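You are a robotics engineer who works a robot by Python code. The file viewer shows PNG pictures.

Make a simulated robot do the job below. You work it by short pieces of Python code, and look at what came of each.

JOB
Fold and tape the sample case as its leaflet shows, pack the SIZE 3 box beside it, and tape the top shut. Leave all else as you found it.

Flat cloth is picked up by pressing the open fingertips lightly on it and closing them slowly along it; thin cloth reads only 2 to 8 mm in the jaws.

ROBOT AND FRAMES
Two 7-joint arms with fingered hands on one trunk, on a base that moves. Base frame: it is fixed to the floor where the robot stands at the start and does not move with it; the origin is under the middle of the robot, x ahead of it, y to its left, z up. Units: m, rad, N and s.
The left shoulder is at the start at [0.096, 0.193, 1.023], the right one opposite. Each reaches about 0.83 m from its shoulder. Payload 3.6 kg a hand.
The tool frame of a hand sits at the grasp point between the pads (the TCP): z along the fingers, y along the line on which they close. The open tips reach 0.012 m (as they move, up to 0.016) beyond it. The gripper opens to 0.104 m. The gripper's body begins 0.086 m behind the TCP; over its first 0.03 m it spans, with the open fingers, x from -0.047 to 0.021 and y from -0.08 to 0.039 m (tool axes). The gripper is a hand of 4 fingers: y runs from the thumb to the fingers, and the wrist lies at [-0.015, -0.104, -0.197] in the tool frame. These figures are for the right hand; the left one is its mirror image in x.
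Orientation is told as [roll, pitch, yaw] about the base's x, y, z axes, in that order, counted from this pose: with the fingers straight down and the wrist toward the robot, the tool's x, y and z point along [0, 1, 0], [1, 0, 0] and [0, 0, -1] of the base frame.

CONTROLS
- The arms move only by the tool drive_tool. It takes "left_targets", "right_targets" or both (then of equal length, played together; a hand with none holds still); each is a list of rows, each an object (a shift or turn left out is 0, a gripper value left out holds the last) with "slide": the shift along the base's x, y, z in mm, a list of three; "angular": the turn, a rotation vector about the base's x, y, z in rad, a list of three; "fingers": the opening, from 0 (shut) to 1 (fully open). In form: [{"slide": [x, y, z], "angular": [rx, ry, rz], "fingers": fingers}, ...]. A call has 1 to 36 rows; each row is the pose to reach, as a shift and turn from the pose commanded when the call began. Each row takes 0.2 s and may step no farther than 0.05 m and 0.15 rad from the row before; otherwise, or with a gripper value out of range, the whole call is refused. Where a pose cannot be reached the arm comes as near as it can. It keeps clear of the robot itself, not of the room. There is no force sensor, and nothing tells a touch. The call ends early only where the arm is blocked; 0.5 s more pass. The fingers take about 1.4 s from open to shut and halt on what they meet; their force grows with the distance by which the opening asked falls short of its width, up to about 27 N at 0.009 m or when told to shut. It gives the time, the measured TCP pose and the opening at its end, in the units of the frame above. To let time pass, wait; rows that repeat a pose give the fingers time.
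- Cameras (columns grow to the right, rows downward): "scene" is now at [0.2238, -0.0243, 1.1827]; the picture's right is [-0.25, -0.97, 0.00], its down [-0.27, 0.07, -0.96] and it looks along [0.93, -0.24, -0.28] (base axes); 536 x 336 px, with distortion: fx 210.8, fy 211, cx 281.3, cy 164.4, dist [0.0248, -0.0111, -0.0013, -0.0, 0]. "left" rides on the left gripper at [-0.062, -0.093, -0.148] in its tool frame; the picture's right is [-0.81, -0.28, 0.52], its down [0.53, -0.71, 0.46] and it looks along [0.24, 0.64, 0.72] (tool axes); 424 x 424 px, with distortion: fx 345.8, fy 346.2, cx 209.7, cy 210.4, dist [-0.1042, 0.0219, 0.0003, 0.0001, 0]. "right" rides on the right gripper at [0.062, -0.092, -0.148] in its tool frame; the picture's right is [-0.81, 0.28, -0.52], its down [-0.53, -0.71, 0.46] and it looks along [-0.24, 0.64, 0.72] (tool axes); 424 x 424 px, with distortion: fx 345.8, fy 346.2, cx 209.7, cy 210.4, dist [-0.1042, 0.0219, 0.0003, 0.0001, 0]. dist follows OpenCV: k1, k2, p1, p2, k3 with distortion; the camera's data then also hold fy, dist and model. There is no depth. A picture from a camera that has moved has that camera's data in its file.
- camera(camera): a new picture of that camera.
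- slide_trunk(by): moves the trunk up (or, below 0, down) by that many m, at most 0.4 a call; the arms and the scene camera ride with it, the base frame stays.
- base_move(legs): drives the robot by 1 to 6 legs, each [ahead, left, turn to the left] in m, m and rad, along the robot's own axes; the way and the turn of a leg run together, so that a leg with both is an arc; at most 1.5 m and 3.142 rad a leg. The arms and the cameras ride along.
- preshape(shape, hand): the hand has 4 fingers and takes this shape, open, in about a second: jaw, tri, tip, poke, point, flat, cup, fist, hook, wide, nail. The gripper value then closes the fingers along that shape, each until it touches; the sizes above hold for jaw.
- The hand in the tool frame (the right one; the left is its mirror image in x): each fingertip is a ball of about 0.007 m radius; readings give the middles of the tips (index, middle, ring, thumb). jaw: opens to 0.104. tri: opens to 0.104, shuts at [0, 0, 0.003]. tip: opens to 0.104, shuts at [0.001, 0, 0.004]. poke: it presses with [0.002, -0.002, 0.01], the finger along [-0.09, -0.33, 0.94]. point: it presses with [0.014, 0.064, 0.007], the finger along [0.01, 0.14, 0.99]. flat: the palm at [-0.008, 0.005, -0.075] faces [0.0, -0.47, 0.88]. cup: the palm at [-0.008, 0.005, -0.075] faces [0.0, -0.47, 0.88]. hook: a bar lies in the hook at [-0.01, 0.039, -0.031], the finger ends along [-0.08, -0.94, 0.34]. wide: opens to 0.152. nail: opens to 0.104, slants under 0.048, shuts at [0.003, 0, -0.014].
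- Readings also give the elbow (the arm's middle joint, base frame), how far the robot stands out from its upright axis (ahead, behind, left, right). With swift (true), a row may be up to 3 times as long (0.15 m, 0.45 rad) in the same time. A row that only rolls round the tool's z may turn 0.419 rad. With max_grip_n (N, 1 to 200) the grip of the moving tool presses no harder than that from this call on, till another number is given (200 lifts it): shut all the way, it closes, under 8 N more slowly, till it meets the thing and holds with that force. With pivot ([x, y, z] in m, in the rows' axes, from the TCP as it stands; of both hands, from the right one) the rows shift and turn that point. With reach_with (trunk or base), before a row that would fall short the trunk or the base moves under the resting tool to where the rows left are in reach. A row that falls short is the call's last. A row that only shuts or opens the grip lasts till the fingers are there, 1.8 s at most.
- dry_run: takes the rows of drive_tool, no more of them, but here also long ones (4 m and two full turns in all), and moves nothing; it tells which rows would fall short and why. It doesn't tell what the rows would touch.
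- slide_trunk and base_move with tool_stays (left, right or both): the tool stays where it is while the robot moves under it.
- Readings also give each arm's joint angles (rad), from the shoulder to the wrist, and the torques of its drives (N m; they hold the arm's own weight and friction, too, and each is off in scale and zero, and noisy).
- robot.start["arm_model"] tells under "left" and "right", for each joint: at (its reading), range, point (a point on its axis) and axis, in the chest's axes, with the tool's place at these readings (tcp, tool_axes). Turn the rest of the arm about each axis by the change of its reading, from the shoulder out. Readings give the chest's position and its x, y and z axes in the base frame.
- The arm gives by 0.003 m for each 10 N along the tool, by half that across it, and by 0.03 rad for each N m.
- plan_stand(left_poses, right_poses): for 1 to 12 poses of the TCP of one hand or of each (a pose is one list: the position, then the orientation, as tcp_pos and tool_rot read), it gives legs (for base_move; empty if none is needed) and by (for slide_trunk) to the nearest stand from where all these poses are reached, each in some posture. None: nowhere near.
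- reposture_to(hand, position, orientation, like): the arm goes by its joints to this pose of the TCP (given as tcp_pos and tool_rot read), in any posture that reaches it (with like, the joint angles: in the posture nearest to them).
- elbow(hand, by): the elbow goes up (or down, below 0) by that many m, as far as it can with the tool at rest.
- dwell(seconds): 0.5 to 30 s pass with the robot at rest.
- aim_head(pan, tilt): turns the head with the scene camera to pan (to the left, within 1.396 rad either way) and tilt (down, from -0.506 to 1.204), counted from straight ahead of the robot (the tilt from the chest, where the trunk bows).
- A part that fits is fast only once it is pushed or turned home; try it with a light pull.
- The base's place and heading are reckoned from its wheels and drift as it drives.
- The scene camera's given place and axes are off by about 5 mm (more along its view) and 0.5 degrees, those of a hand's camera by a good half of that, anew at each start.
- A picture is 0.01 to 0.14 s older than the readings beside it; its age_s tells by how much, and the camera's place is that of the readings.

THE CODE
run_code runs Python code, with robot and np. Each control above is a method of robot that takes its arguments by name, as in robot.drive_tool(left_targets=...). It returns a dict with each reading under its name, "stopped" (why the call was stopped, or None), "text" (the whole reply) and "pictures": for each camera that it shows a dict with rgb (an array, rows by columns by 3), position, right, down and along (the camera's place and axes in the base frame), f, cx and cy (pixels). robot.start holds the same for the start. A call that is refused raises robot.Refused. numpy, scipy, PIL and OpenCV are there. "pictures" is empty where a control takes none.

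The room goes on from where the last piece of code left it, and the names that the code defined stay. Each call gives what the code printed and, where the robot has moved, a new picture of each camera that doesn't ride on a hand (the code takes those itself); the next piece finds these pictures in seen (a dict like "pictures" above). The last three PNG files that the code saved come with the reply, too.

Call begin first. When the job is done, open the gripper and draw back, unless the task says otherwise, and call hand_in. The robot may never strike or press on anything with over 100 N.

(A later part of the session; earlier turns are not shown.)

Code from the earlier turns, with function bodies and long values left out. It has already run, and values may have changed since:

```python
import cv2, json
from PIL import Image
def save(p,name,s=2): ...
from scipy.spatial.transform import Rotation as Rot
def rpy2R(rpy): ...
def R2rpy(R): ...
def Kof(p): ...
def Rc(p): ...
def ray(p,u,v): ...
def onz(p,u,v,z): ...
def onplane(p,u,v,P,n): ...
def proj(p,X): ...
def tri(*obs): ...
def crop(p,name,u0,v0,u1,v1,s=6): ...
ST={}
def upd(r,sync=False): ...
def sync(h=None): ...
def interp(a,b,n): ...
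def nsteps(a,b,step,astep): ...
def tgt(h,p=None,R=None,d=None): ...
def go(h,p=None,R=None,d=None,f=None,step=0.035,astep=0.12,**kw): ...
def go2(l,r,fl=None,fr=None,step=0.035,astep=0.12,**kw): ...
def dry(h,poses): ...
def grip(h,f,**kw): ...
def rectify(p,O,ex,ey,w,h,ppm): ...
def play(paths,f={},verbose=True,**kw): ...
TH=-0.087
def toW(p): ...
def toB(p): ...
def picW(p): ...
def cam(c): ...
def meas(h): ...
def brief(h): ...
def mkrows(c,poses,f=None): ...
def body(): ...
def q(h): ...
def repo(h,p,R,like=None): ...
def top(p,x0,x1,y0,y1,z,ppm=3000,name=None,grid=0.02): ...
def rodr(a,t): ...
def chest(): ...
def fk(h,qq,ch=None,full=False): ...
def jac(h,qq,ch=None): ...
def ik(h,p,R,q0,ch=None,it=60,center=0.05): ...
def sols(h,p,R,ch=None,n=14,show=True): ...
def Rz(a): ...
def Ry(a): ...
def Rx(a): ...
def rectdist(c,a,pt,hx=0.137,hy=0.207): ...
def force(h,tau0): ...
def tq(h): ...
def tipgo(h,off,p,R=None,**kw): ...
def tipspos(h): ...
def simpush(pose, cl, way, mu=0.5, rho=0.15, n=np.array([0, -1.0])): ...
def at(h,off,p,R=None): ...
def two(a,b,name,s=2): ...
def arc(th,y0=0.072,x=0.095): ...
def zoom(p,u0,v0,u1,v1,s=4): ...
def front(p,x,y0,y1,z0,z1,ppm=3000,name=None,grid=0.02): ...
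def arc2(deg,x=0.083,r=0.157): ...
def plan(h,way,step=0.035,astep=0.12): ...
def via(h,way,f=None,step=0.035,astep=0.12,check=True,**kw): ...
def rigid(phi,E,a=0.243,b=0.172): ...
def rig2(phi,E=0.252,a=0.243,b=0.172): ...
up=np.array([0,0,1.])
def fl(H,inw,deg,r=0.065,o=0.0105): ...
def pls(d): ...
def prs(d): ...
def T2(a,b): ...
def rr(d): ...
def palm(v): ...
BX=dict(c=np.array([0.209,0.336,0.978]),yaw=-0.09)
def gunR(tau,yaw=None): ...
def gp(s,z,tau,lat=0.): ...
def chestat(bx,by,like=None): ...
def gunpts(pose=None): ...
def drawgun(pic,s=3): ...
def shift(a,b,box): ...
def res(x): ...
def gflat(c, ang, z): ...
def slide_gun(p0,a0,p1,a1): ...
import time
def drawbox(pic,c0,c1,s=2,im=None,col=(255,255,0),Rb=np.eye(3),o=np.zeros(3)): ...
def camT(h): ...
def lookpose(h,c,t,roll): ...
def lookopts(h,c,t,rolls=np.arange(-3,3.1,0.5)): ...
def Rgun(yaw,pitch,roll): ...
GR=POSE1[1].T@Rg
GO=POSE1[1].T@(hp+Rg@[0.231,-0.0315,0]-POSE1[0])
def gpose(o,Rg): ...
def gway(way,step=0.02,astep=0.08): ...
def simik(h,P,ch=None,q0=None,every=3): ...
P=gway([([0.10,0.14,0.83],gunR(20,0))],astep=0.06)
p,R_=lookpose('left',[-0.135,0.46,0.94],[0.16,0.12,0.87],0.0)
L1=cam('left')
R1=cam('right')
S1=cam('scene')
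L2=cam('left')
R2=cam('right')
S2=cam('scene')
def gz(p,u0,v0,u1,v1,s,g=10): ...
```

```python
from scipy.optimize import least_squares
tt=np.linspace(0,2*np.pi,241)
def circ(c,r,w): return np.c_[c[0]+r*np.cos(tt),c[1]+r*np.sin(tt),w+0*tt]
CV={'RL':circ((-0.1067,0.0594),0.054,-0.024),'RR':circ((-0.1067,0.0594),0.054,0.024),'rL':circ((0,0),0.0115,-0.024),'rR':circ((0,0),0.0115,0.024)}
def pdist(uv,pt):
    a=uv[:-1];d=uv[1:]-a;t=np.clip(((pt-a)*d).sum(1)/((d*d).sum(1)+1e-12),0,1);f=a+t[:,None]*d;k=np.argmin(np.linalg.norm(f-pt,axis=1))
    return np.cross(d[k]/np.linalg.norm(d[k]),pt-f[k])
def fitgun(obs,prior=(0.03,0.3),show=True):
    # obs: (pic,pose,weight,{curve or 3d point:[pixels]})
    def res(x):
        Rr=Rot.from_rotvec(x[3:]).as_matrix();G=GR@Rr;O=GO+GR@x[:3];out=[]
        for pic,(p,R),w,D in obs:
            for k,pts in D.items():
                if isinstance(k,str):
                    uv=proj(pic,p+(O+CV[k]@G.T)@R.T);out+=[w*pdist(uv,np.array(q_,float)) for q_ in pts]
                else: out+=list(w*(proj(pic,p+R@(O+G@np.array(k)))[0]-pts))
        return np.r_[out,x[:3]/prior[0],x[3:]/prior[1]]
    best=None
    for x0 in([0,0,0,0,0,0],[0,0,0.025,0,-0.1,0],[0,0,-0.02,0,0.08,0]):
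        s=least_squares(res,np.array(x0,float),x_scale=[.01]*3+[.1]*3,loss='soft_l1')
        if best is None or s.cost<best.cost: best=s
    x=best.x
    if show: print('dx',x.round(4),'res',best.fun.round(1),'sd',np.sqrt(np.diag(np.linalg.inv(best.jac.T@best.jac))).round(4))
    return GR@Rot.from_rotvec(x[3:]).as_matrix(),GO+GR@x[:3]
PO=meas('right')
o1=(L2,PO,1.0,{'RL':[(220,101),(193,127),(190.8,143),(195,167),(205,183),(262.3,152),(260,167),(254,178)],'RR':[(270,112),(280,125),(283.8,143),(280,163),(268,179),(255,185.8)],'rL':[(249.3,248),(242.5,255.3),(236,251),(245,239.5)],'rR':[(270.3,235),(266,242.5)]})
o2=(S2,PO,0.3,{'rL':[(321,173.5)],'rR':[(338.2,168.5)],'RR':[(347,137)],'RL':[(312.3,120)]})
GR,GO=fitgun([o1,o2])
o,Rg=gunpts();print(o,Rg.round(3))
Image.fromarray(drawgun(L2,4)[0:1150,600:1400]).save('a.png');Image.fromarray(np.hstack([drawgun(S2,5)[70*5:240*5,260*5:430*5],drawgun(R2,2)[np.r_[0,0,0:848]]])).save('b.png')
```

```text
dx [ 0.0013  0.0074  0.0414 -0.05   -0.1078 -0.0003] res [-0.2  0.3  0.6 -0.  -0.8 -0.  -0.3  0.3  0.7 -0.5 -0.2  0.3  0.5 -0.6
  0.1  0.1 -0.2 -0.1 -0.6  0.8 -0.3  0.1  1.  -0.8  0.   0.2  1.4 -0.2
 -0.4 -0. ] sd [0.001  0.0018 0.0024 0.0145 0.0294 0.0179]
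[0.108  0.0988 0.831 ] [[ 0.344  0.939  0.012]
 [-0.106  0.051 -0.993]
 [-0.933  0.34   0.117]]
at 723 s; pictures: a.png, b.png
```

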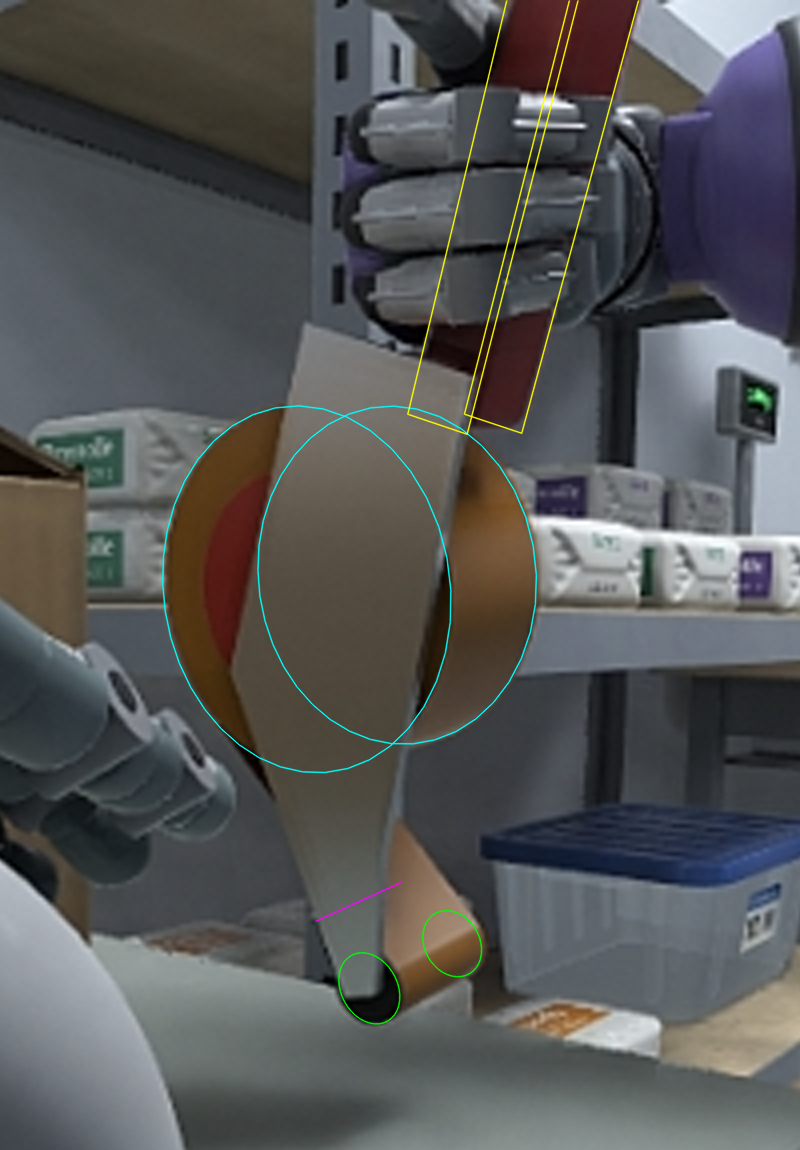

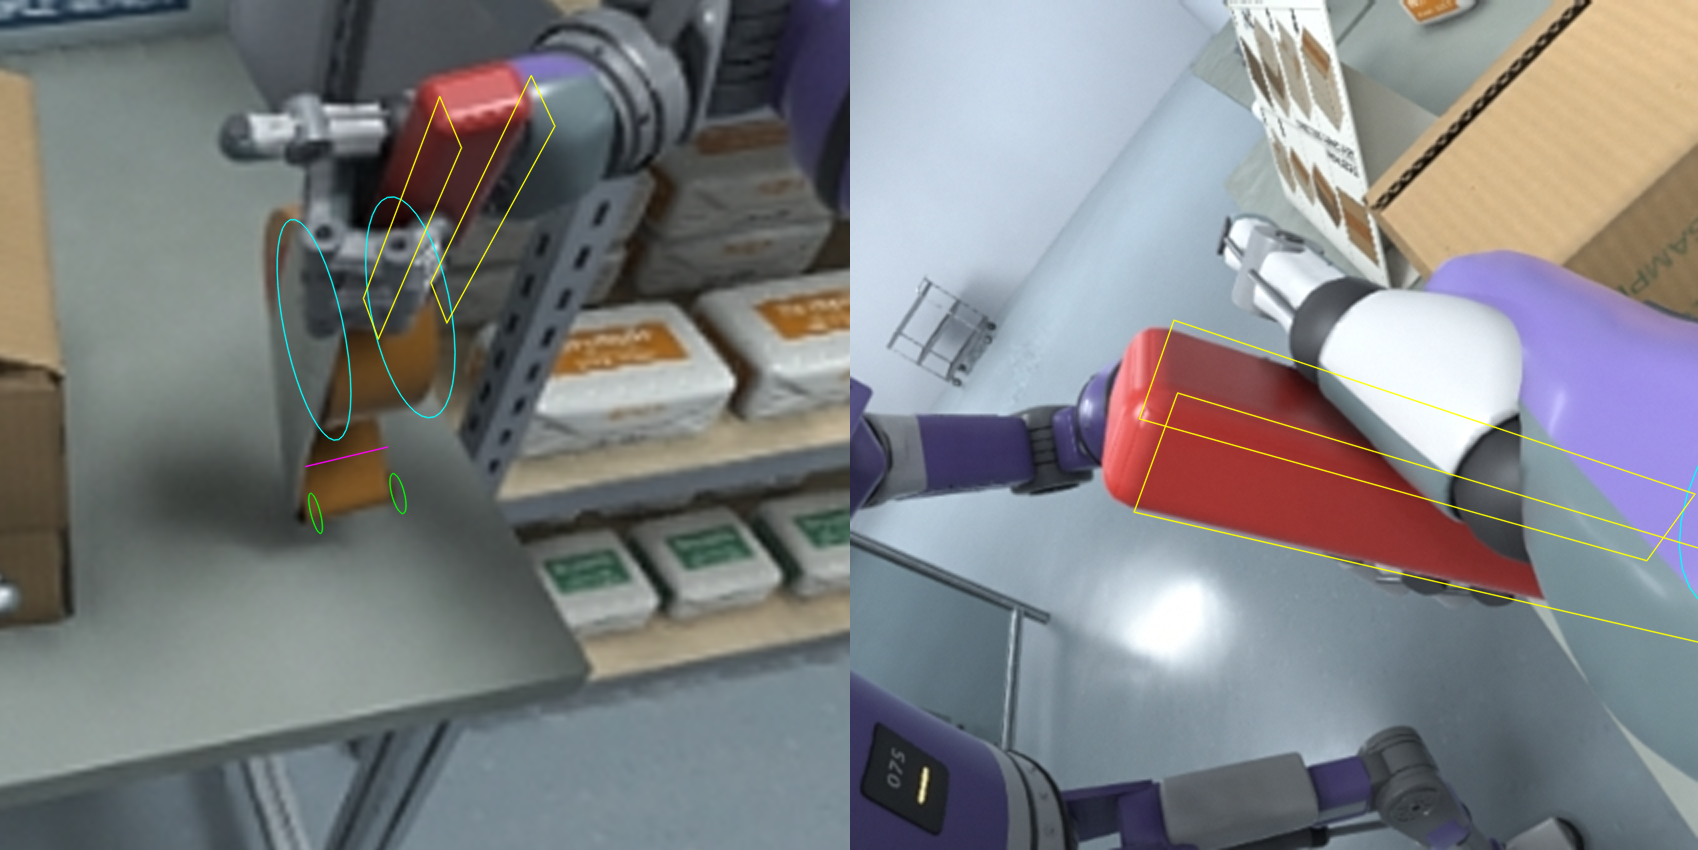

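```python
print(proj(S2,tipspos('right')),proj(S2,tipspos('left')))
uu=np.linspace(-0.30,-0.165,30)
CV['h1']=np.c_[uu,0*uu+0.0403,0*uu-0.0138];CV['h2']=np.c_[uu,0*uu+0.0227,0*uu+0.0138]
o3=(R2,PO,0.5,{'h1':[(160,163.5),(222.5,182)],'h2':[(142.5,251.5),(345,297)]})
o2=(S2,PO,0.5,{(0.004,-0.0105,-0.024):np.array([321,173]),(0.004,-0.0105,0.024):np.array([338.2,168.5]),'RR':[(347,137)],(-0.291,0.0315,0.):np.array([354,88.5])})
G_,O_=GR,GO
GR,GO=fitgun([o1,o2,o3])
o,Rg=gunpts();print(o,Rg.round(3))
Image.fromarray(drawgun(L2,4)[0:1150,600:1400]).save('a.png');Image.fromarray(np.hstack([drawgun(S2,5)[70*5:240*5,260*5:430*5],drawgun(R2,2)[np.r_[0,0,0:848]]])).save('b.png')
Image.fromarray(gz(S2,190,160,280,260,9)).save('c.png')
```

```text
[[349.149  119.1052]
 [348.5141 123.7776]
 [346.2105 128.1508]
 [310.7357 100.4257]] [[261.7721 193.0374]
 [258.91   190.6104]
 [254.0743 188.3534]
 [246.1168 246.3838]]
dx [0.0001 0.0004 0.0001 0.0005 0.0029 0.0005] res [-0.1  0.3  0.6 -0.1 -0.8 -0.1 -0.4  0.1  0.7 -0.5 -0.3  0.2  0.4 -0.7
 -0.1 -0.  -0.1 -0.1 -0.8  0.6  1.2  1.5  0.9  1.7  1.8  2.7  1.5  0.2
 -0.5  0.7 -0.6  0.   0.   0.   0.   0.   0. ] sd [0.0001 0.0008 0.0011 0.0133 0.0124 0.0057]
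[0.1084 0.0987 0.831 ] [[ 0.344  0.939  0.012]
 [-0.103  0.051 -0.993]
 [-0.933  0.341  0.114]]
at 723 s; pictures: a.png, b.png, c.png
```

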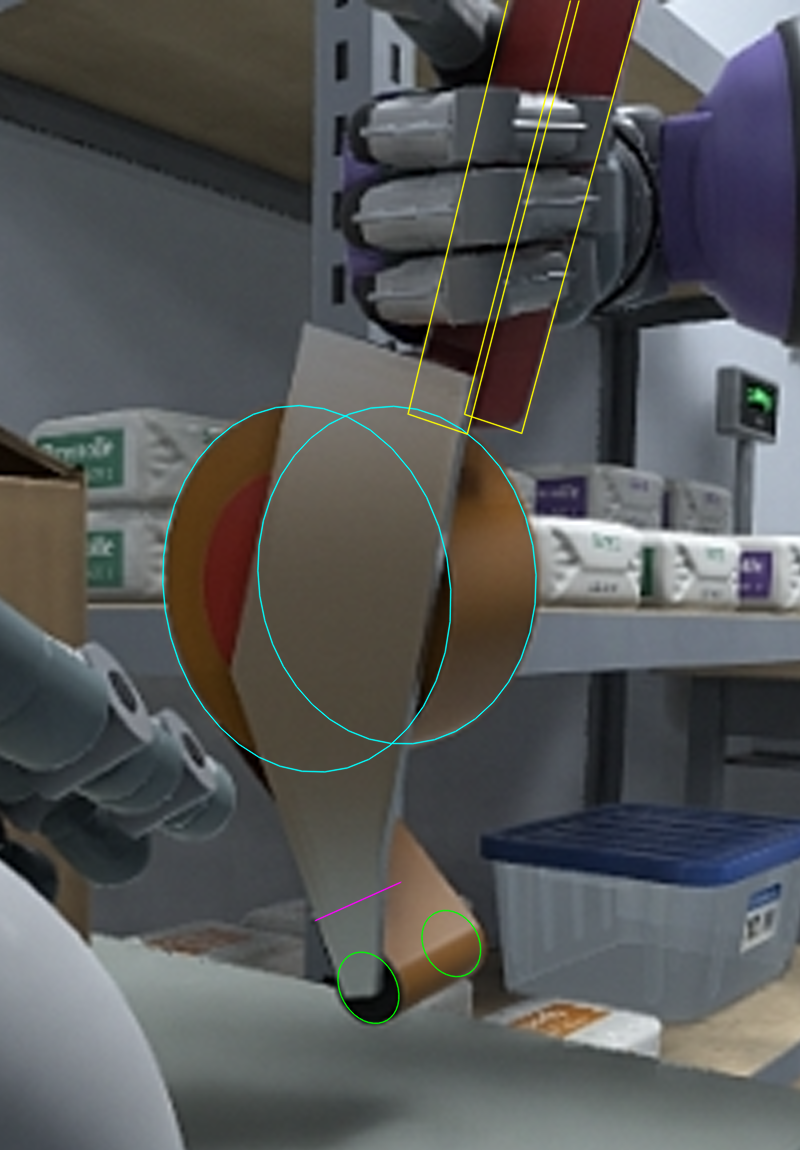

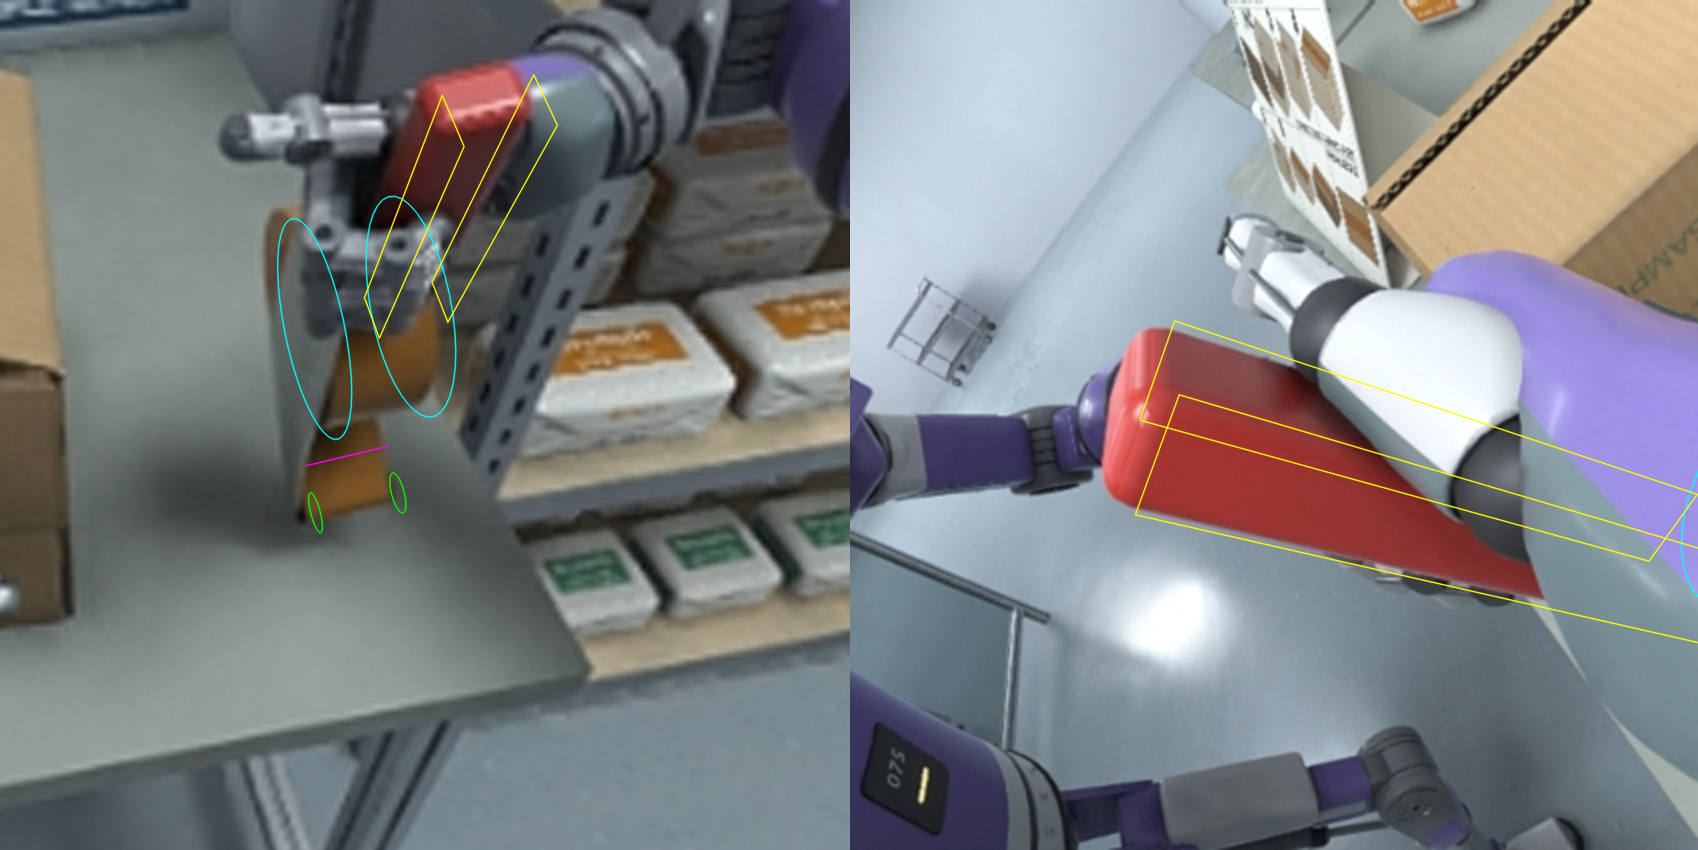

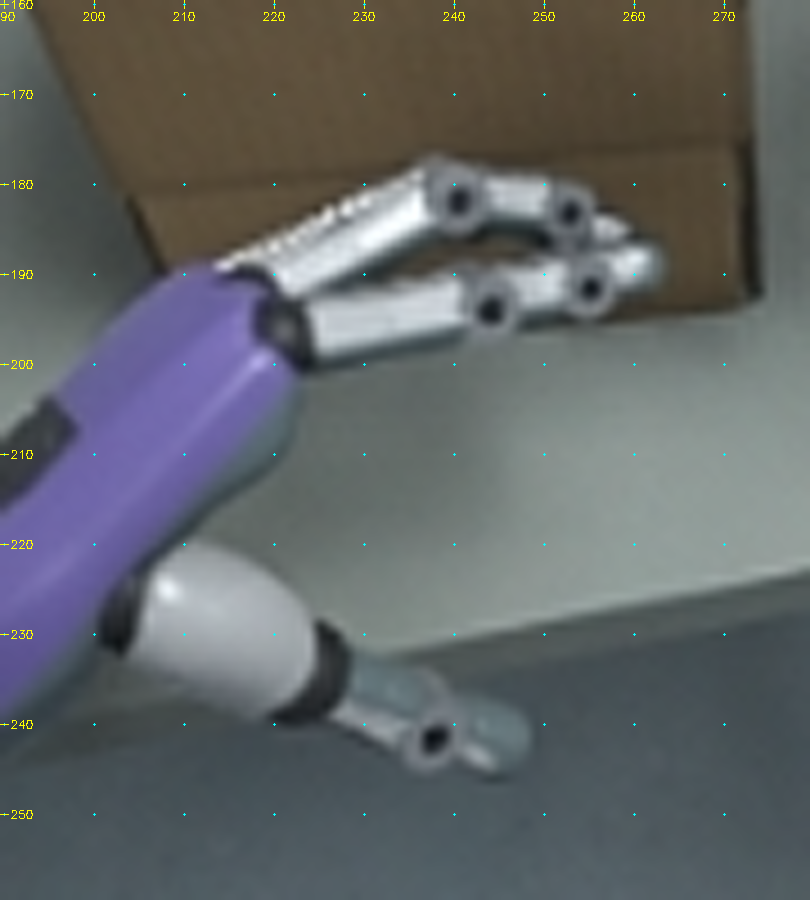

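```python
def basew():
    b=ST['robot x, y, heading'];return toW([b[0],b[1],0])[:2],b[2]-TH
def chestat2(bx,by,hd,dz=0):
    cp,cR=chest();bw,h0=basew();D=Rz(hd-h0);return np.array([bx,by,dz])+D@(cp-np.array([bw[0],bw[1],0])),D@cR
def lp(s,lat,z,rpy):
    e=Rz(BX['yaw']);return BX['c']+s*e[:,0]+lat*e[:,1]+z*up,Rz(BX['yaw'])@rpy2R(rpy)
def worst(h,P,ch,q0):
    w=9;qq=np.array(q0)
    for p,R in P:
        qq,e,mg,pts=ik(h,p,R,qq,ch,it=30);w=min(w,mg if e<0.002 else -e*10)
        if e<0.002: w=min(w,qq[3]-0.45)
    return w
HL=0.1275
R1P=[gp(HL+0.02,-0.055,-10),gp(HL+0.0115,0.0,-5),gp(HL,0.0115,0),gp(0.02,0.0115,10)]
L1P=[lp(-0.06,0,0.01,[0,0,-1.57]),lp(-0.06,0.0,0.06,[0,0,-1.57]),lp(0.0,0.06,0.01,[-0.0,-0.5,-1.57])]
qr=[1.6,0.7,-0.9,1.1,2.2,-1.7,0];ql=[1.19,1.11,-0.325,2.2,1.136,-1.302,0.0]
print(R2rpy(R1P[0][1]),R1P[0][0],'wrist',R1P[0][0]+R1P[0][1]@[-0.015,-0.104,-0.197])
t0=time.time()
for hd in(0,0.25,0.5):
  for bx in(-0.24,-0.19,-0.15):
    row=[]
    for by in(0.1,0.18,0.26,0.34):
        ch=chestat2(bx,by,hd);row.append('%5.2f/%5.2f'%(worst('right',R1P,ch,qr),worst('left',L1P,ch,ql)))
    print(hd,bx,row)
print(time.time()-t0)
```

```text
[1.8801 0.3295 1.0343] [0.3797 0.365  1.1666] wrist [0.4744 0.1662 1.13  ]
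0 -0.24 ['-1.27/ 0.31', '-1.28/ 0.43', '-1.60/ 0.40', '-1.78/ 0.45']
0 -0.19 ['-0.54/ 0.35', '-1.82/ 0.24', '-2.14/ 0.20', '-0.02/ 0.25']
0 -0.15 ['-0.17/ 0.21', ' 0.21/ 0.09', ' 0.44/ 0.05', ' 0.45/ 0.11']
0.25 -0.24 ['-1.43/ 0.26', '-1.85/ 0.43', '-0.06/ 0.52', '-0.21/ 0.56']
0.25 -0.19 ['-0.11/ 0.33', ' 0.36/ 0.42', ' 0.47/ 0.40', ' 0.42/ 0.46']
0.25 -0.15 [' 0.46/ 0.36', ' 0.44/ 0.26', ' 0.31/ 0.24', ' 0.26/ 0.30']
0.5 -0.24 ['-0.05/ 0.11', ' 0.33/ 0.35', ' 0.45/ 0.50', ' 0.36/ 0.39']
0.5 -0.19 [' 0.55/ 0.26', ' 0.38/ 0.43', ' 0.29/ 0.53', ' 0.27/ 0.46']
0.5 -0.15 [' 0.42/ 0.31', ' 0.24/ 0.47', ' 0.14/ 0.44', ' 0.12/ 0.50']
5.655990123748779
at 723 s; pictures: none, as the robot has not moved
```

```python
BX0=dict(BX);print(BX0)
def evalall(c,yaw,stands,dz=0):
    global BX
    BX=dict(c=np.array(c),yaw=yaw)
    RP=[gp(HL+0.02,-0.055,-10),gp(HL+0.0115,0.0,-5),gp(HL,0.0115,0),gp(0.02,0.0115,10),gp(-0.06,0.0115,20),gp(-HL,0.0115,35),gp(-HL-0.0115,-0.055,50),gp(-HL-0.0115,-0.06,25)]
    LP=[lp(-0.06,0,0.01,[0,0,-1.57]),lp(-0.06,0.0,0.06,[0,0,-1.57]),lp(0.0,0.06,0.01,[-0.0,-0.5,-1.57])]
    o,Rg=gunpts(RP[-2]);he=o+Rg@[-0.296,0.0315,0]
    for bx,by,hd in stands:
        ch=chestat2(bx,by,hd,dz)
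        print(yaw,(bx,by,hd),'R %.2f L %.2f'%(worst('right',RP,ch,qr),worst('left',LP,ch,ql)),'handle end rel',(Rz(-hd)@(he-[bx,by,0])).round(2))
    BX=dict(BX0)
for yaw,c in((-0.65,[0.182,0.266,0.978]),(-0.85,[0.165,0.25,0.978]),(-1.05,[0.15,0.235,0.978])):
    evalall(c,yaw,[(bx,by,0) for bx in(-0.28,-0.33,-0.38) for by in(0.15,0.25,0.35)])
```

```text
{'c': array([0.209, 0.336, 0.978]), 'yaw': -0.09}
-0.65 (-0.28, 0.15, 0) R 0.10 L 0.05 handle end rel [0.19 0.33 1.14]
-0.65 (-0.28, 0.25, 0) R 0.08 L 0.20 handle end rel [0.19 0.23 1.14]
-0.65 (-0.28, 0.35, 0) R -0.72 L 0.30 handle end rel [0.19 0.13 1.14]
-0.65 (-0.33, 0.15, 0) R 0.18 L -0.25 handle end rel [0.24 0.33 1.14]
-0.65 (-0.33, 0.25, 0) R 0.19 L -0.07 handle end rel [0.24 0.23 1.14]
-0.65 (-0.33, 0.35, 0) R -4.57 L -0.14 handle end rel [0.24 0.13 1.14]
-0.65 (-0.38, 0.15, 0) R -4.01 L -0.78 handle end rel [0.29 0.33 1.14]
-0.65 (-0.38, 0.25, 0) R -3.83 L -0.73 handle end rel [0.29 0.23 1.14]
-0.65 (-0.38, 0.35, 0) R -4.05 L -0.71 handle end rel [0.29 0.13 1.14]
-0.85 (-0.28, 0.15, 0) R -0.02 L 0.00 handle end rel [0.22 0.36 1.14]
-0.85 (-0.28, 0.25, 0) R 0.10 L 0.06 handle end rel [0.22 0.26 1.14]
-0.85 (-0.28, 0.35, 0) R -0.49 L 0.11 handle end rel [0.22 0.16 1.14]
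-0.85 (-0.33, 0.15, 0) R 0.07 L -0.44 handle end rel [0.27 0.36 1.14]
-0.85 (-0.33, 0.25, 0) R 0.23 L -0.31 handle end rel [0.27 0.26 1.14]
-0.85 (-0.33, 0.35, 0) R 0.00 L -0.47 handle end rel [0.27 0.16 1.14]
-0.85 (-0.38, 0.15, 0) R 0.12 L -0.97 handle end rel [0.32 0.36 1.14]
-0.85 (-0.38, 0.25, 0) R 0.38 L -0.87 handle end rel [0.32 0.26 1.14]
-0.85 (-0.38, 0.35, 0) R 0.09 L -1.01 handle end rel [0.32 0.16 1.14]
-1.05 (-0.28, 0.15, 0) R -2.07 L -0.13 handle end rel [0.26 0.38 1.14]
-1.05 (-0.28, 0.25, 0) R 0.09 L -0.03 handle end rel [0.26 0.28 1.14]
-1.05 (-0.28, 0.35, 0) R -0.37 L -0.20 handle end rel [0.26 0.18 1.14]
-1.05 (-0.33, 0.15, 0) R -0.19 L -0.64 handle end rel [0.31 0.38 1.14]
-1.05 (-0.33, 0.25, 0) R 0.24 L -0.57 handle end rel [0.31 0.28 1.14]
-1.05 (-0.33, 0.35, 0) R 0.03 L -0.81 handle end rel [0.31 0.18 1.14]
-1.05 (-0.38, 0.15, 0) R 0.02 L -1.16 handle end rel [0.36 0.38 1.14]
-1.05 (-0.38, 0.25, 0) R 0.30 L -1.12 handle end rel [0.36 0.28 1.14]
-1.05 (-0.38, 0.35, 0) R 0.20 L -1.31 handle end rel [0.36 0.18 1.14]
at 723 s; pictures: none, as the robot has not moved
```

```python
BX=dict(BX0)
R1P=[gp(HL+0.03,-0.055,0),gp(HL+0.0115,0.0,0),gp(HL,0.0115,5),gp(0.07,0.0115,10),gp(0.0,0.0115,30)]
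L1P=[lp(-0.01,0,0.01,[0,0,-1.57]),lp(-0.01,0.0,0.06,[0,0,-1.57]),lp(0.0,0.06,0.01,[-0.0,-0.5,-1.57])]
for st in[(-0.225,0.27,0.25),(-0.21,0.28,0.2),(-0.23,0.26,0.3)]:
    ch=chestat2(*st);print(st,worst('right',R1P,ch,qr),worst('left',L1P,ch,ql))
via('left',[(np.array([-0.03,0.38,0.96]),rpy2R([-0.4,-0.4,-0.9])),(np.array([0.02,0.37,1.08]),rpy2R([0,-0.2,-1.5]))],f=0.5)
P=gway([([0.10,0.12,0.90],gunR(20,0)),([0.10,0.12,1.04],gunR(25,-0.25))],step=0.03)
print(dry('right',P)[:100]);simik('right',P)
```

```text
(-0.225, 0.27, 0.25) 0.20711409056634134 0.5158512080164455
(-0.21, 0.28, 0.2) 0.17926761991699003 0.5274741668670191
(-0.23, 0.26, 0.3) 0.20030247643021992 0.5071379287469406
left: p=[0.0195 0.3711 1.0815] rpy=[ 0.003 -0.194 -1.504] open=0.0515 err=[-0.5  1.1  1.5] aerr=[ 0.006 -0.003 -0.003]
every row is in reach
right fingertips at the last pose, as now bent (base frame): [[0.83, -0.479, 1
0 [ 1.35  0.86 -0.66  1.47  2.43 -1.68  0.24] 0.0 0.33 el [-0.16 -0.09  1.05] wr [ 0.12 -0.02  1.11]
3 [ 1.31  0.78 -0.36  1.57  2.39 -1.69  0.49] 0.0 0.32 el [-0.15 -0.08  1.04] wr [ 0.1  -0.03  1.17]
6 [ 1.41  0.75 -0.23  1.7   2.31 -1.57  0.75] 0.0 0.43 el [-0.13 -0.08  1.06] wr [ 0.06 -0.02  1.26]
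7 [ 1.46  0.75 -0.22  1.73  2.28 -1.54  0.83] 0.0 0.47 el [-0.13 -0.08  1.07] wr [ 0.05 -0.02  1.29]
at 727 s; pictures: scene
```

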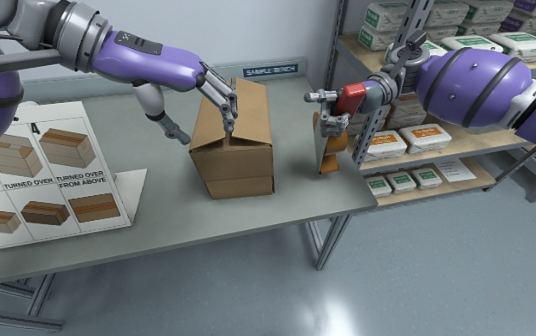

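```python
play({'right':P})
def standto(x,y,hd,**kw):
    bw,h0=basew();legs=[]
    if abs(hd-h0)>0.015: legs.append([0,0,float(hd-h0)])
    else: hd=h0
    d=Rz(-hd)[:2,:2]@(np.array([x,y])-bw);legs.append([float(d[0]),float(d[1]),0])
    r=upd(robot.base_move(legs=legs,**kw),'tool_stays' not in kw);print(r['stopped'],[l for l in r['text'].split('\n') if not any(l.startswith(s) for s in('t:','left_','right_','trunk travel','robot x','stands out','chest ','head pan','left joints allow','right joints allow'))]);body();return r
standto(-0.235,0.27,0.25)
upd(robot.aim_head(pan=-0.15,tilt=0.8))
print(brief('left'),brief('right'),gunpts()[0])
L1=cam('left');save(L1,'a.png')
```

```text
right: p=[-0.0085  0.1925  1.2506] rpy=[1.342 0.029 0.776] open=0.0013 err=[ 0.2 -0.8 -0.3] aerr=[0.005 0.003 0.002]
None []
base [-0.2378  0.2746] 0.254 chest [-0.1884  0.2854  1.1829] bow 0.48 travel [-0.408, 0.128] elbows [-0.041   0.721   1.0911] [ 0.1043 -0.1086  1.1355]
left: p=[0.1665 0.4233 1.0825] rpy=[ 0.    -0.195 -1.257] open=0.0515 err=[-0.2 -0.   0.2] aerr=[0. 0. 0.] right: p=[0.1829 0.2433 1.2519] rpy=[1.338 0.03  1.019] open=0.0012 err=[-0.4  0.2  0.4] aerr=[-0.002 -0.001 -0.001] [0.3059 0.1988 1.0408]
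at 733 s; pictures: scene, a.png
```

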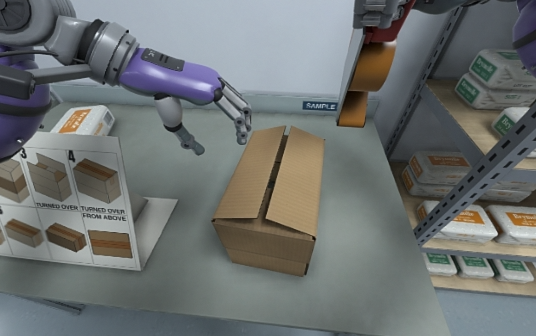

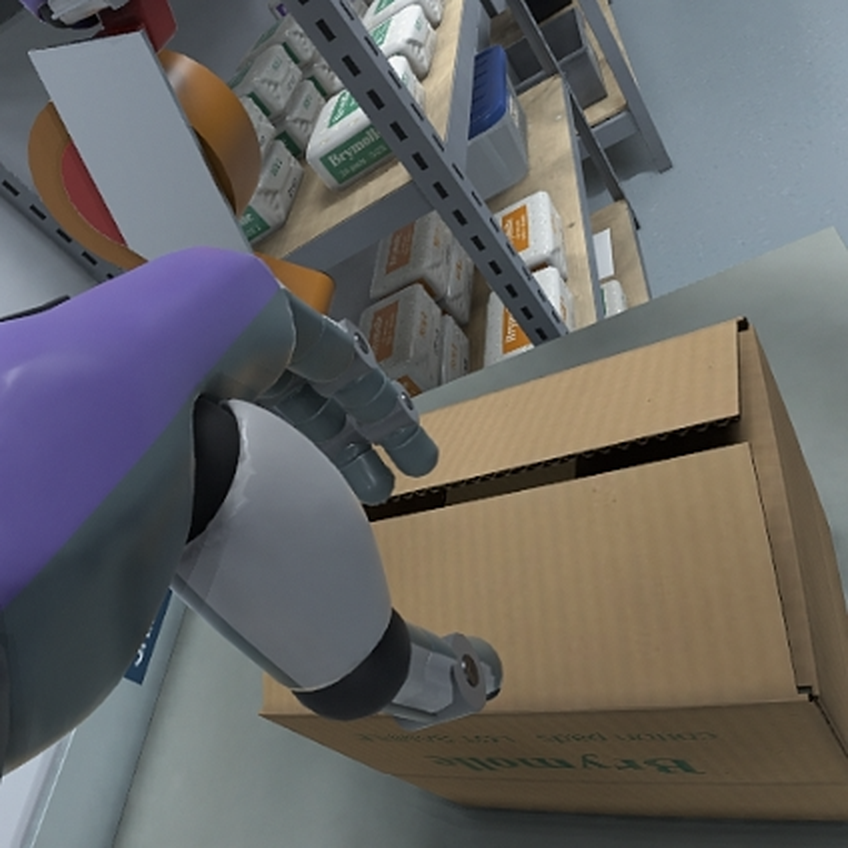

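```python
def drawcase(pic,s=2,im=None,zb=-0.198,hw=0.087):
    im=drawbox(pic,[-HL,-hw,zb],[HL,hw,0],s,im,(0,255,0),Rz(BX['yaw']),BX['c'])
    return drawbox(pic,[-HL,0,0],[HL,0,0],s,im,(0,255,0),Rz(BX['yaw']),BX['c'])
S1=cam('scene')
Image.fromarray(drawcase(L1,4,drawgun(L1,4))).save('a.png');Image.fromarray(drawcase(S1,5,drawgun(S1,5))[0:300*5,190*5:420*5]).save('b.png')
```

```text
at 733 s; pictures: a.png, b.png
```

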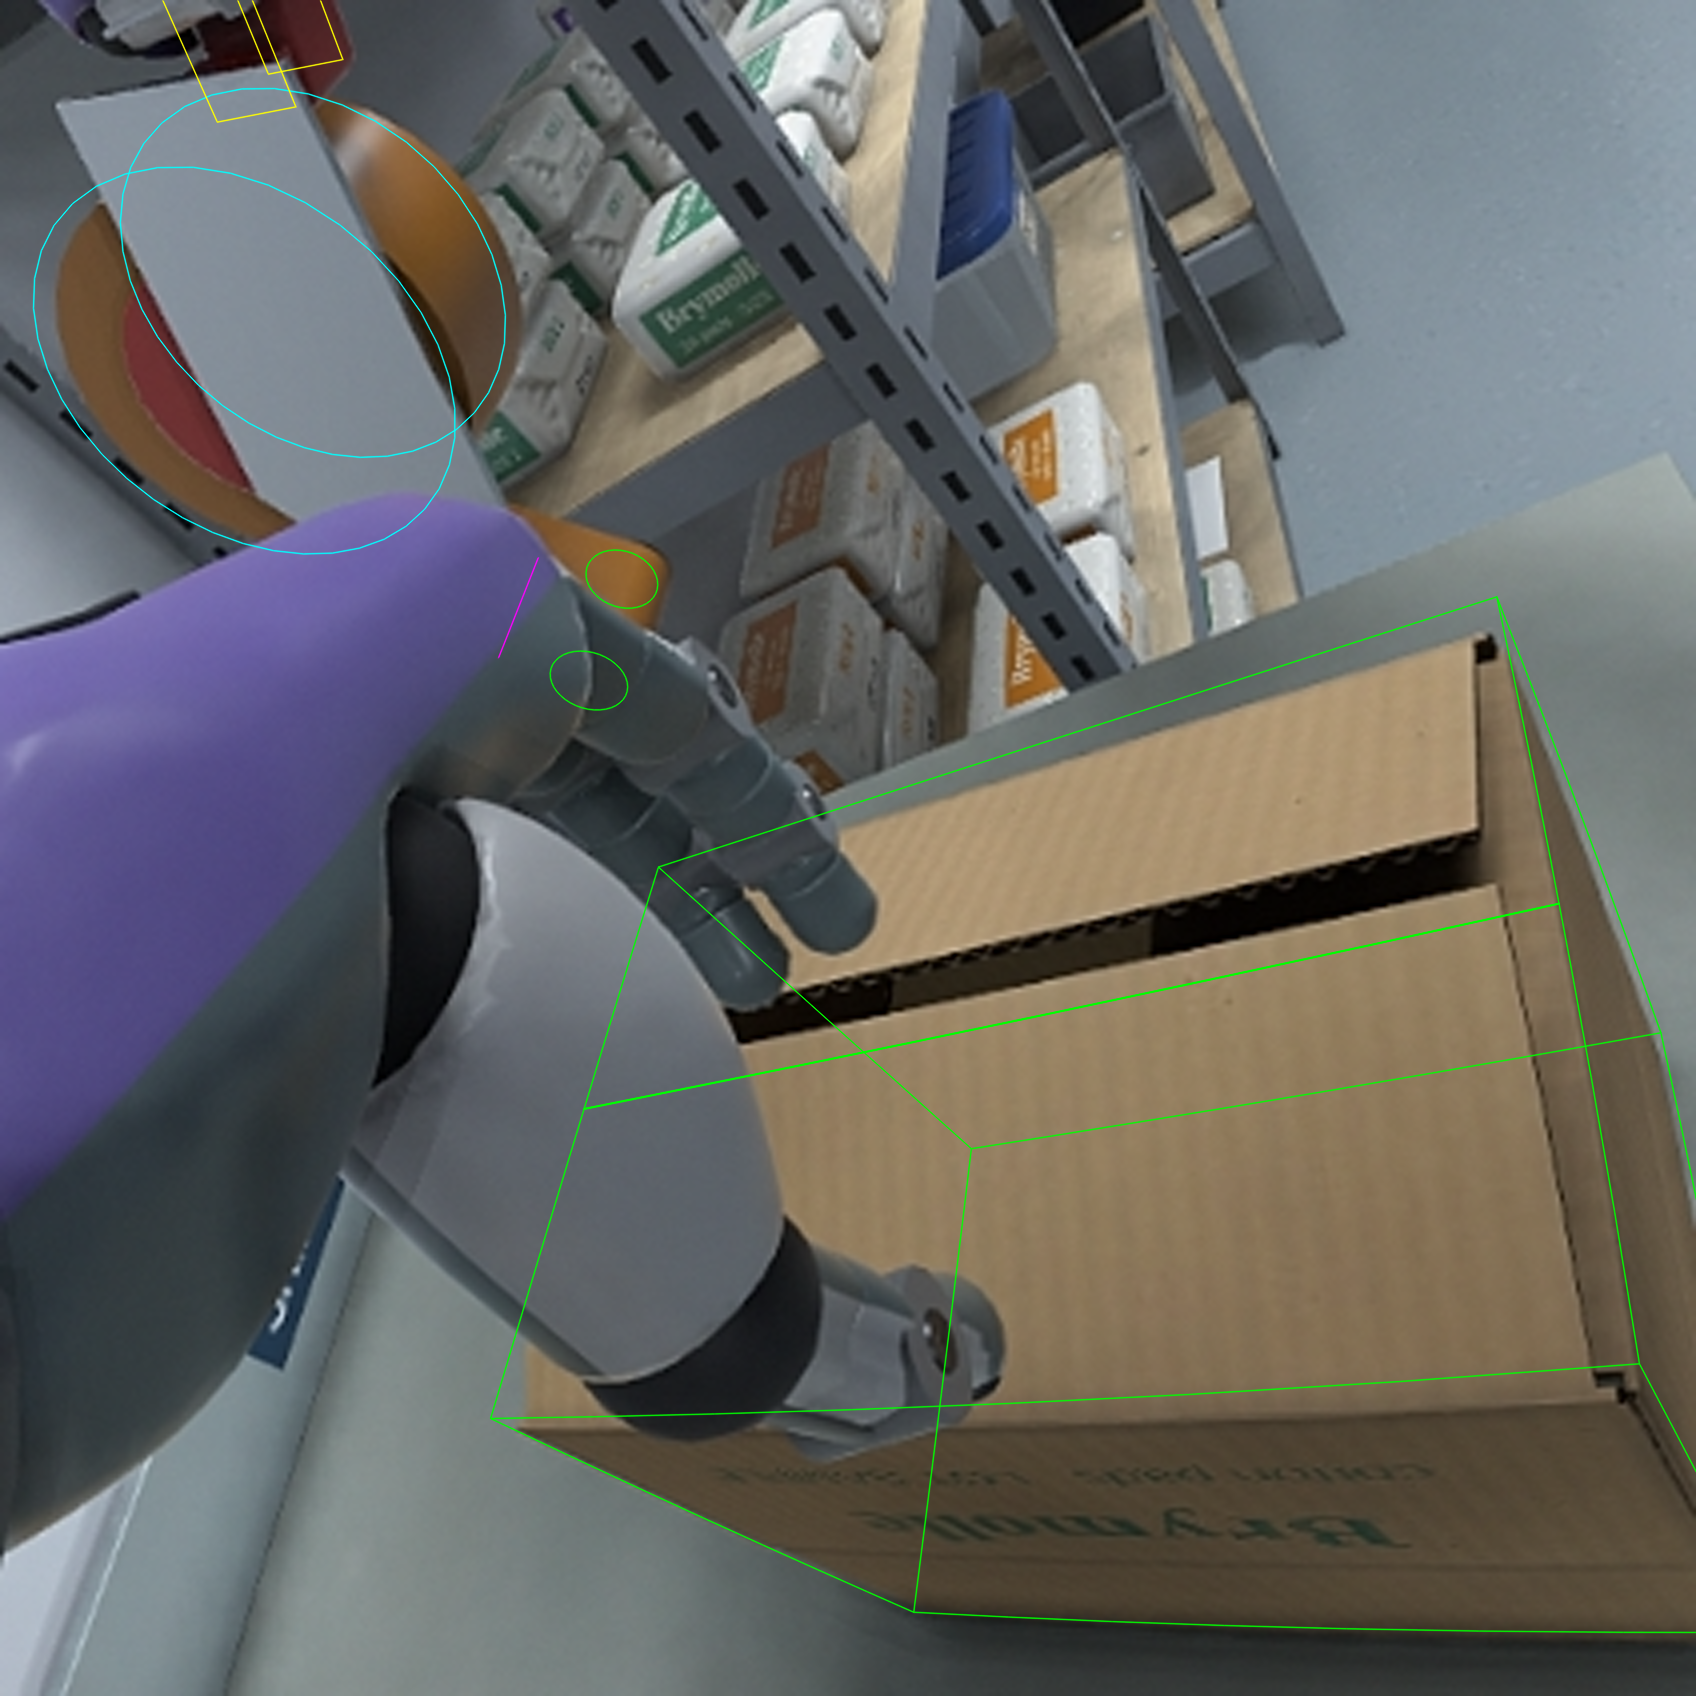

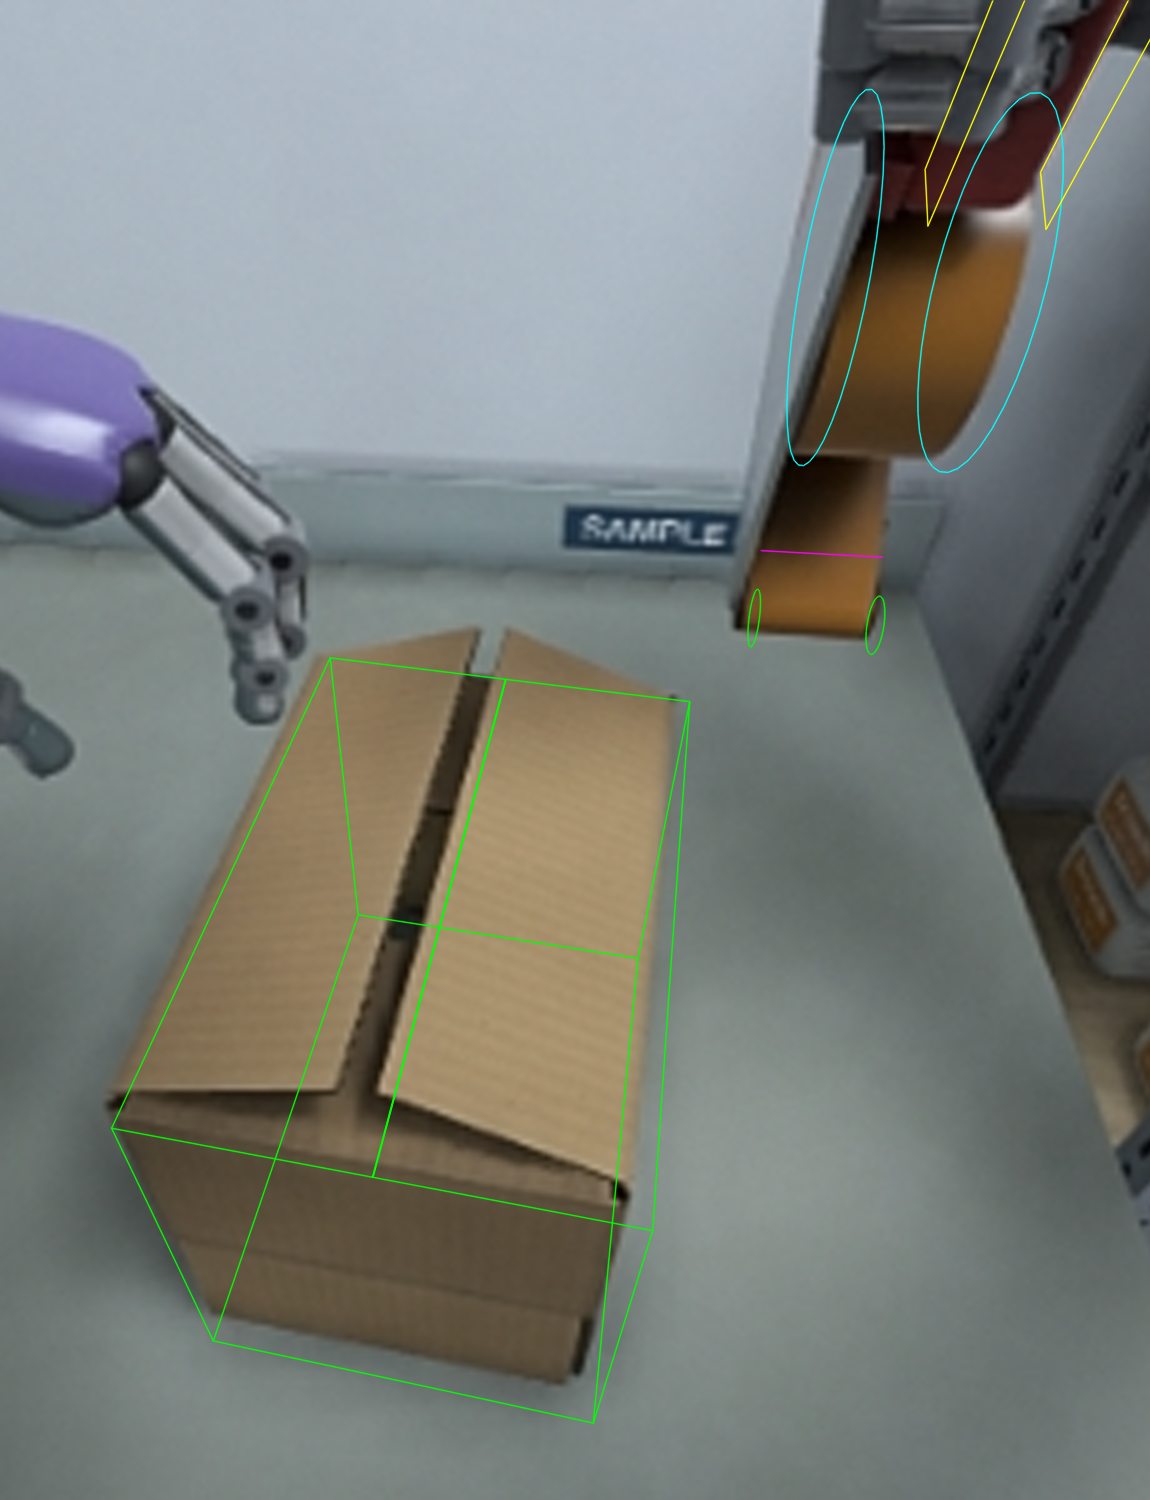

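```python
def tobox(X): return (np.array(X)-BX['c'])@Rz(BX['yaw'])
for n,(u,v,z) in dict(nl_wall=(1622,1402,0.972),fl_wall=(522,1430,0.972),nl_flap=(1594,1375,0.976),nr_flap=(1474,638,0.976),nr_wall=(1497,648,0.972),fl_bot=(918,1613,0.78)).items():
    print(n,tobox(onz(L1,u/4-0.375,v/4-0.375,z)))
p,R_=lp(-0.015,0.0,0.055,[0,0,-1.57])
via('left',[(p+[0,0,0.04],R_),(p,R_)],f=0.5);q('left');T0L=np.array(ST['left_joint torques']);print(tobox(tipspos('left')))
L1=cam('left');Image.fromarray(drawcase(L1,3,drawgun(L1,3))).save('a.png')
```

```text
nl_wall [-0.1235  0.0906 -0.006 ]
fl_wall [ 0.1216  0.088  -0.006 ]
nl_flap [-0.1206  0.0875 -0.002 ]
nr_flap [-0.1208 -0.0782 -0.002 ]
nr_wall [-0.1246 -0.0771 -0.006 ]
fl_bot [ 0.1256  0.0873 -0.198 ]
left: p=[0.1941 0.3383 1.0342] rpy=[ 0.001  0.003 -1.66 ] open=0.0515 err=[0.  0.9 1.2] aerr=[ 0.003 -0.001 -0.   ]
left [1.737, 0.339, -0.962, 1.689, 1.707, -1.574, -0.62] [18.42, 1.66, 5.63, 1.2, 0.48, 0.64, -0.11]
[[-0.0204 -0.0315  0.0523]
 [-0.0041 -0.0312  0.0519]
 [ 0.0128 -0.0332  0.0562]
 [-0.0151  0.0356  0.0529]]
at 735 s; pictures: scene, a.png
```

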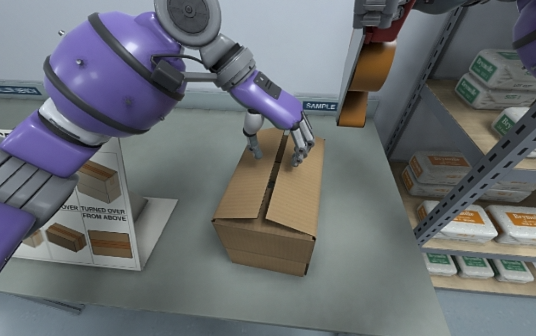

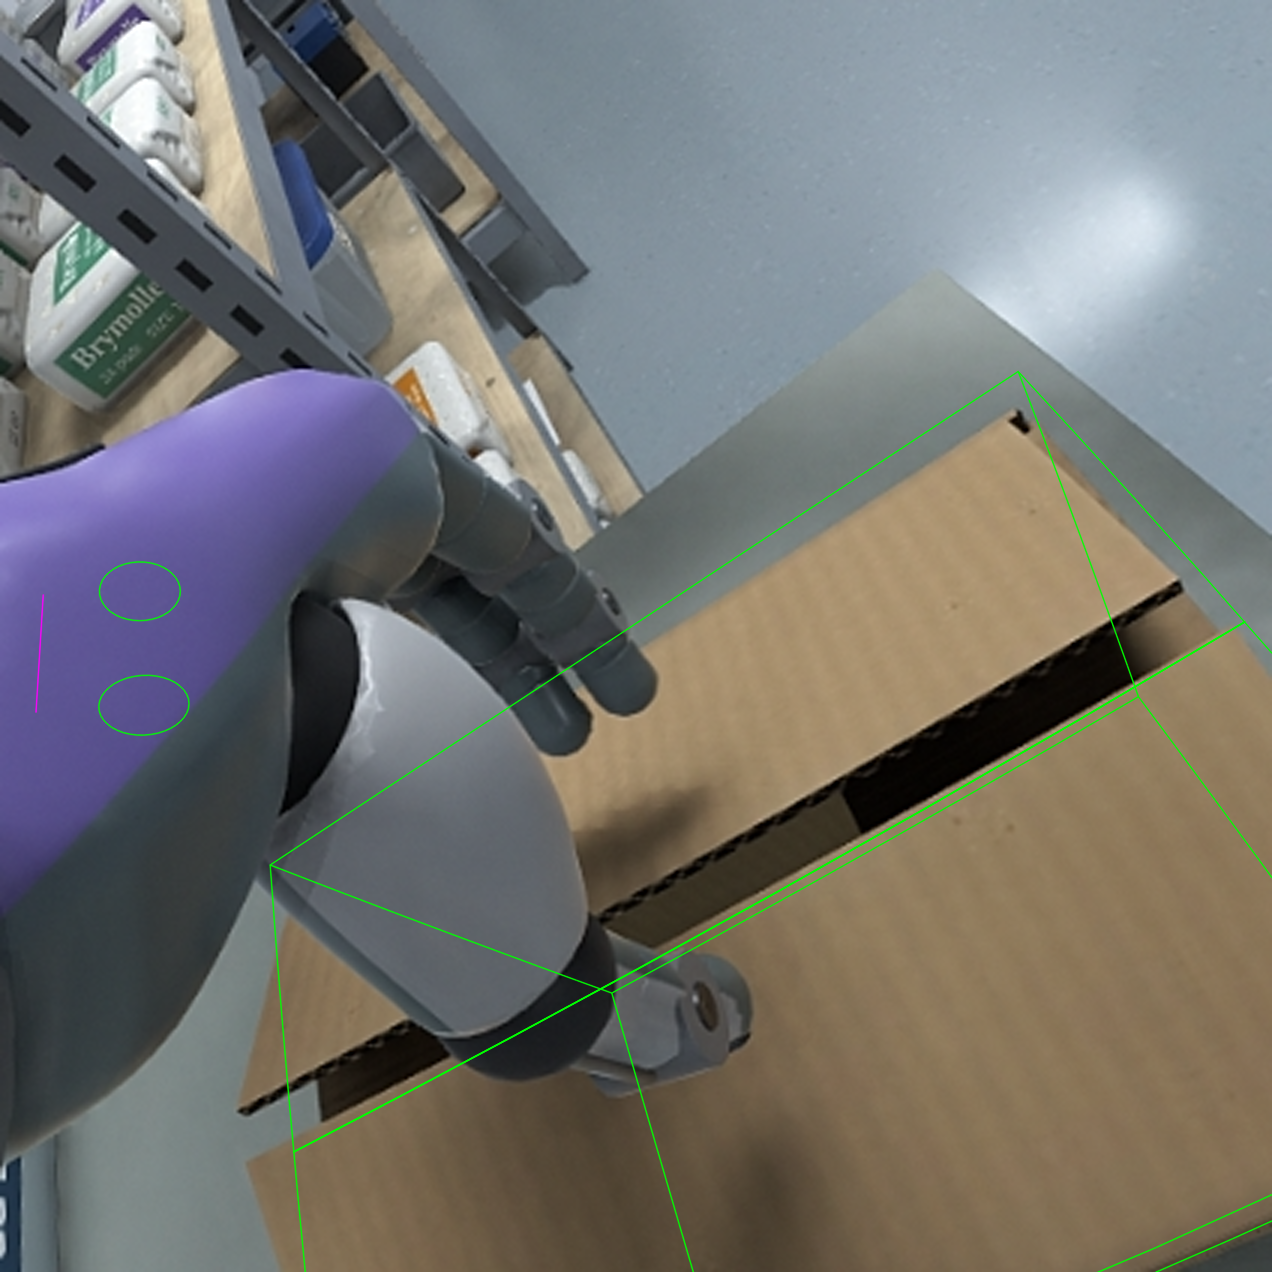

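```python
BX['c']=BX['c']+Rz(BX['yaw'])@[0,0.005,0];HL=0.1245
go('left',*lp(-0.015,0.0,0.04,[0,0,-1.57]),step=0.01,verbose=False);T0L=np.array(ST['left_joint torques'])
for z in(0.02,0.012,0.008,0.005):
    go('left',*lp(-0.015,0.0,z,[0,0,-1.57]),step=0.006,verbose=False);print(z,tobox(meas('left')[0]),force('left',T0L).round(1),tobox(tipspos('left'))[:,1:].ravel())
L1=cam('left');Image.fromarray(drawcase(L1,3,hw=0.085)).save('a.png')
```

```text
0.02 [-0.0161  0.0006  0.0221] [0.  0.  3.4] [-0.0318  0.0183 -0.0325  0.0192 -0.0336  0.0222  0.0353  0.0187]
0.012 [-0.0155 -0.0004  0.014 ] [-0.1  0.3  5.7] [-0.0328  0.0102 -0.0332  0.0097 -0.0346  0.0141  0.0321  0.0097]
0.008 [-0.0165  0.0009  0.0107] [ 1.4 -0.   6.5] [-0.0321  0.0071 -0.0321  0.0077 -0.0333  0.0108  0.0347  0.0087]
0.005 [-0.0157 -0.0005  0.0077] [0.5 0.4 6.8] [-0.034   0.0033 -0.0334  0.004  -0.0347  0.0078  0.0333  0.0045]
at 740 s; pictures: scene, a.png
```

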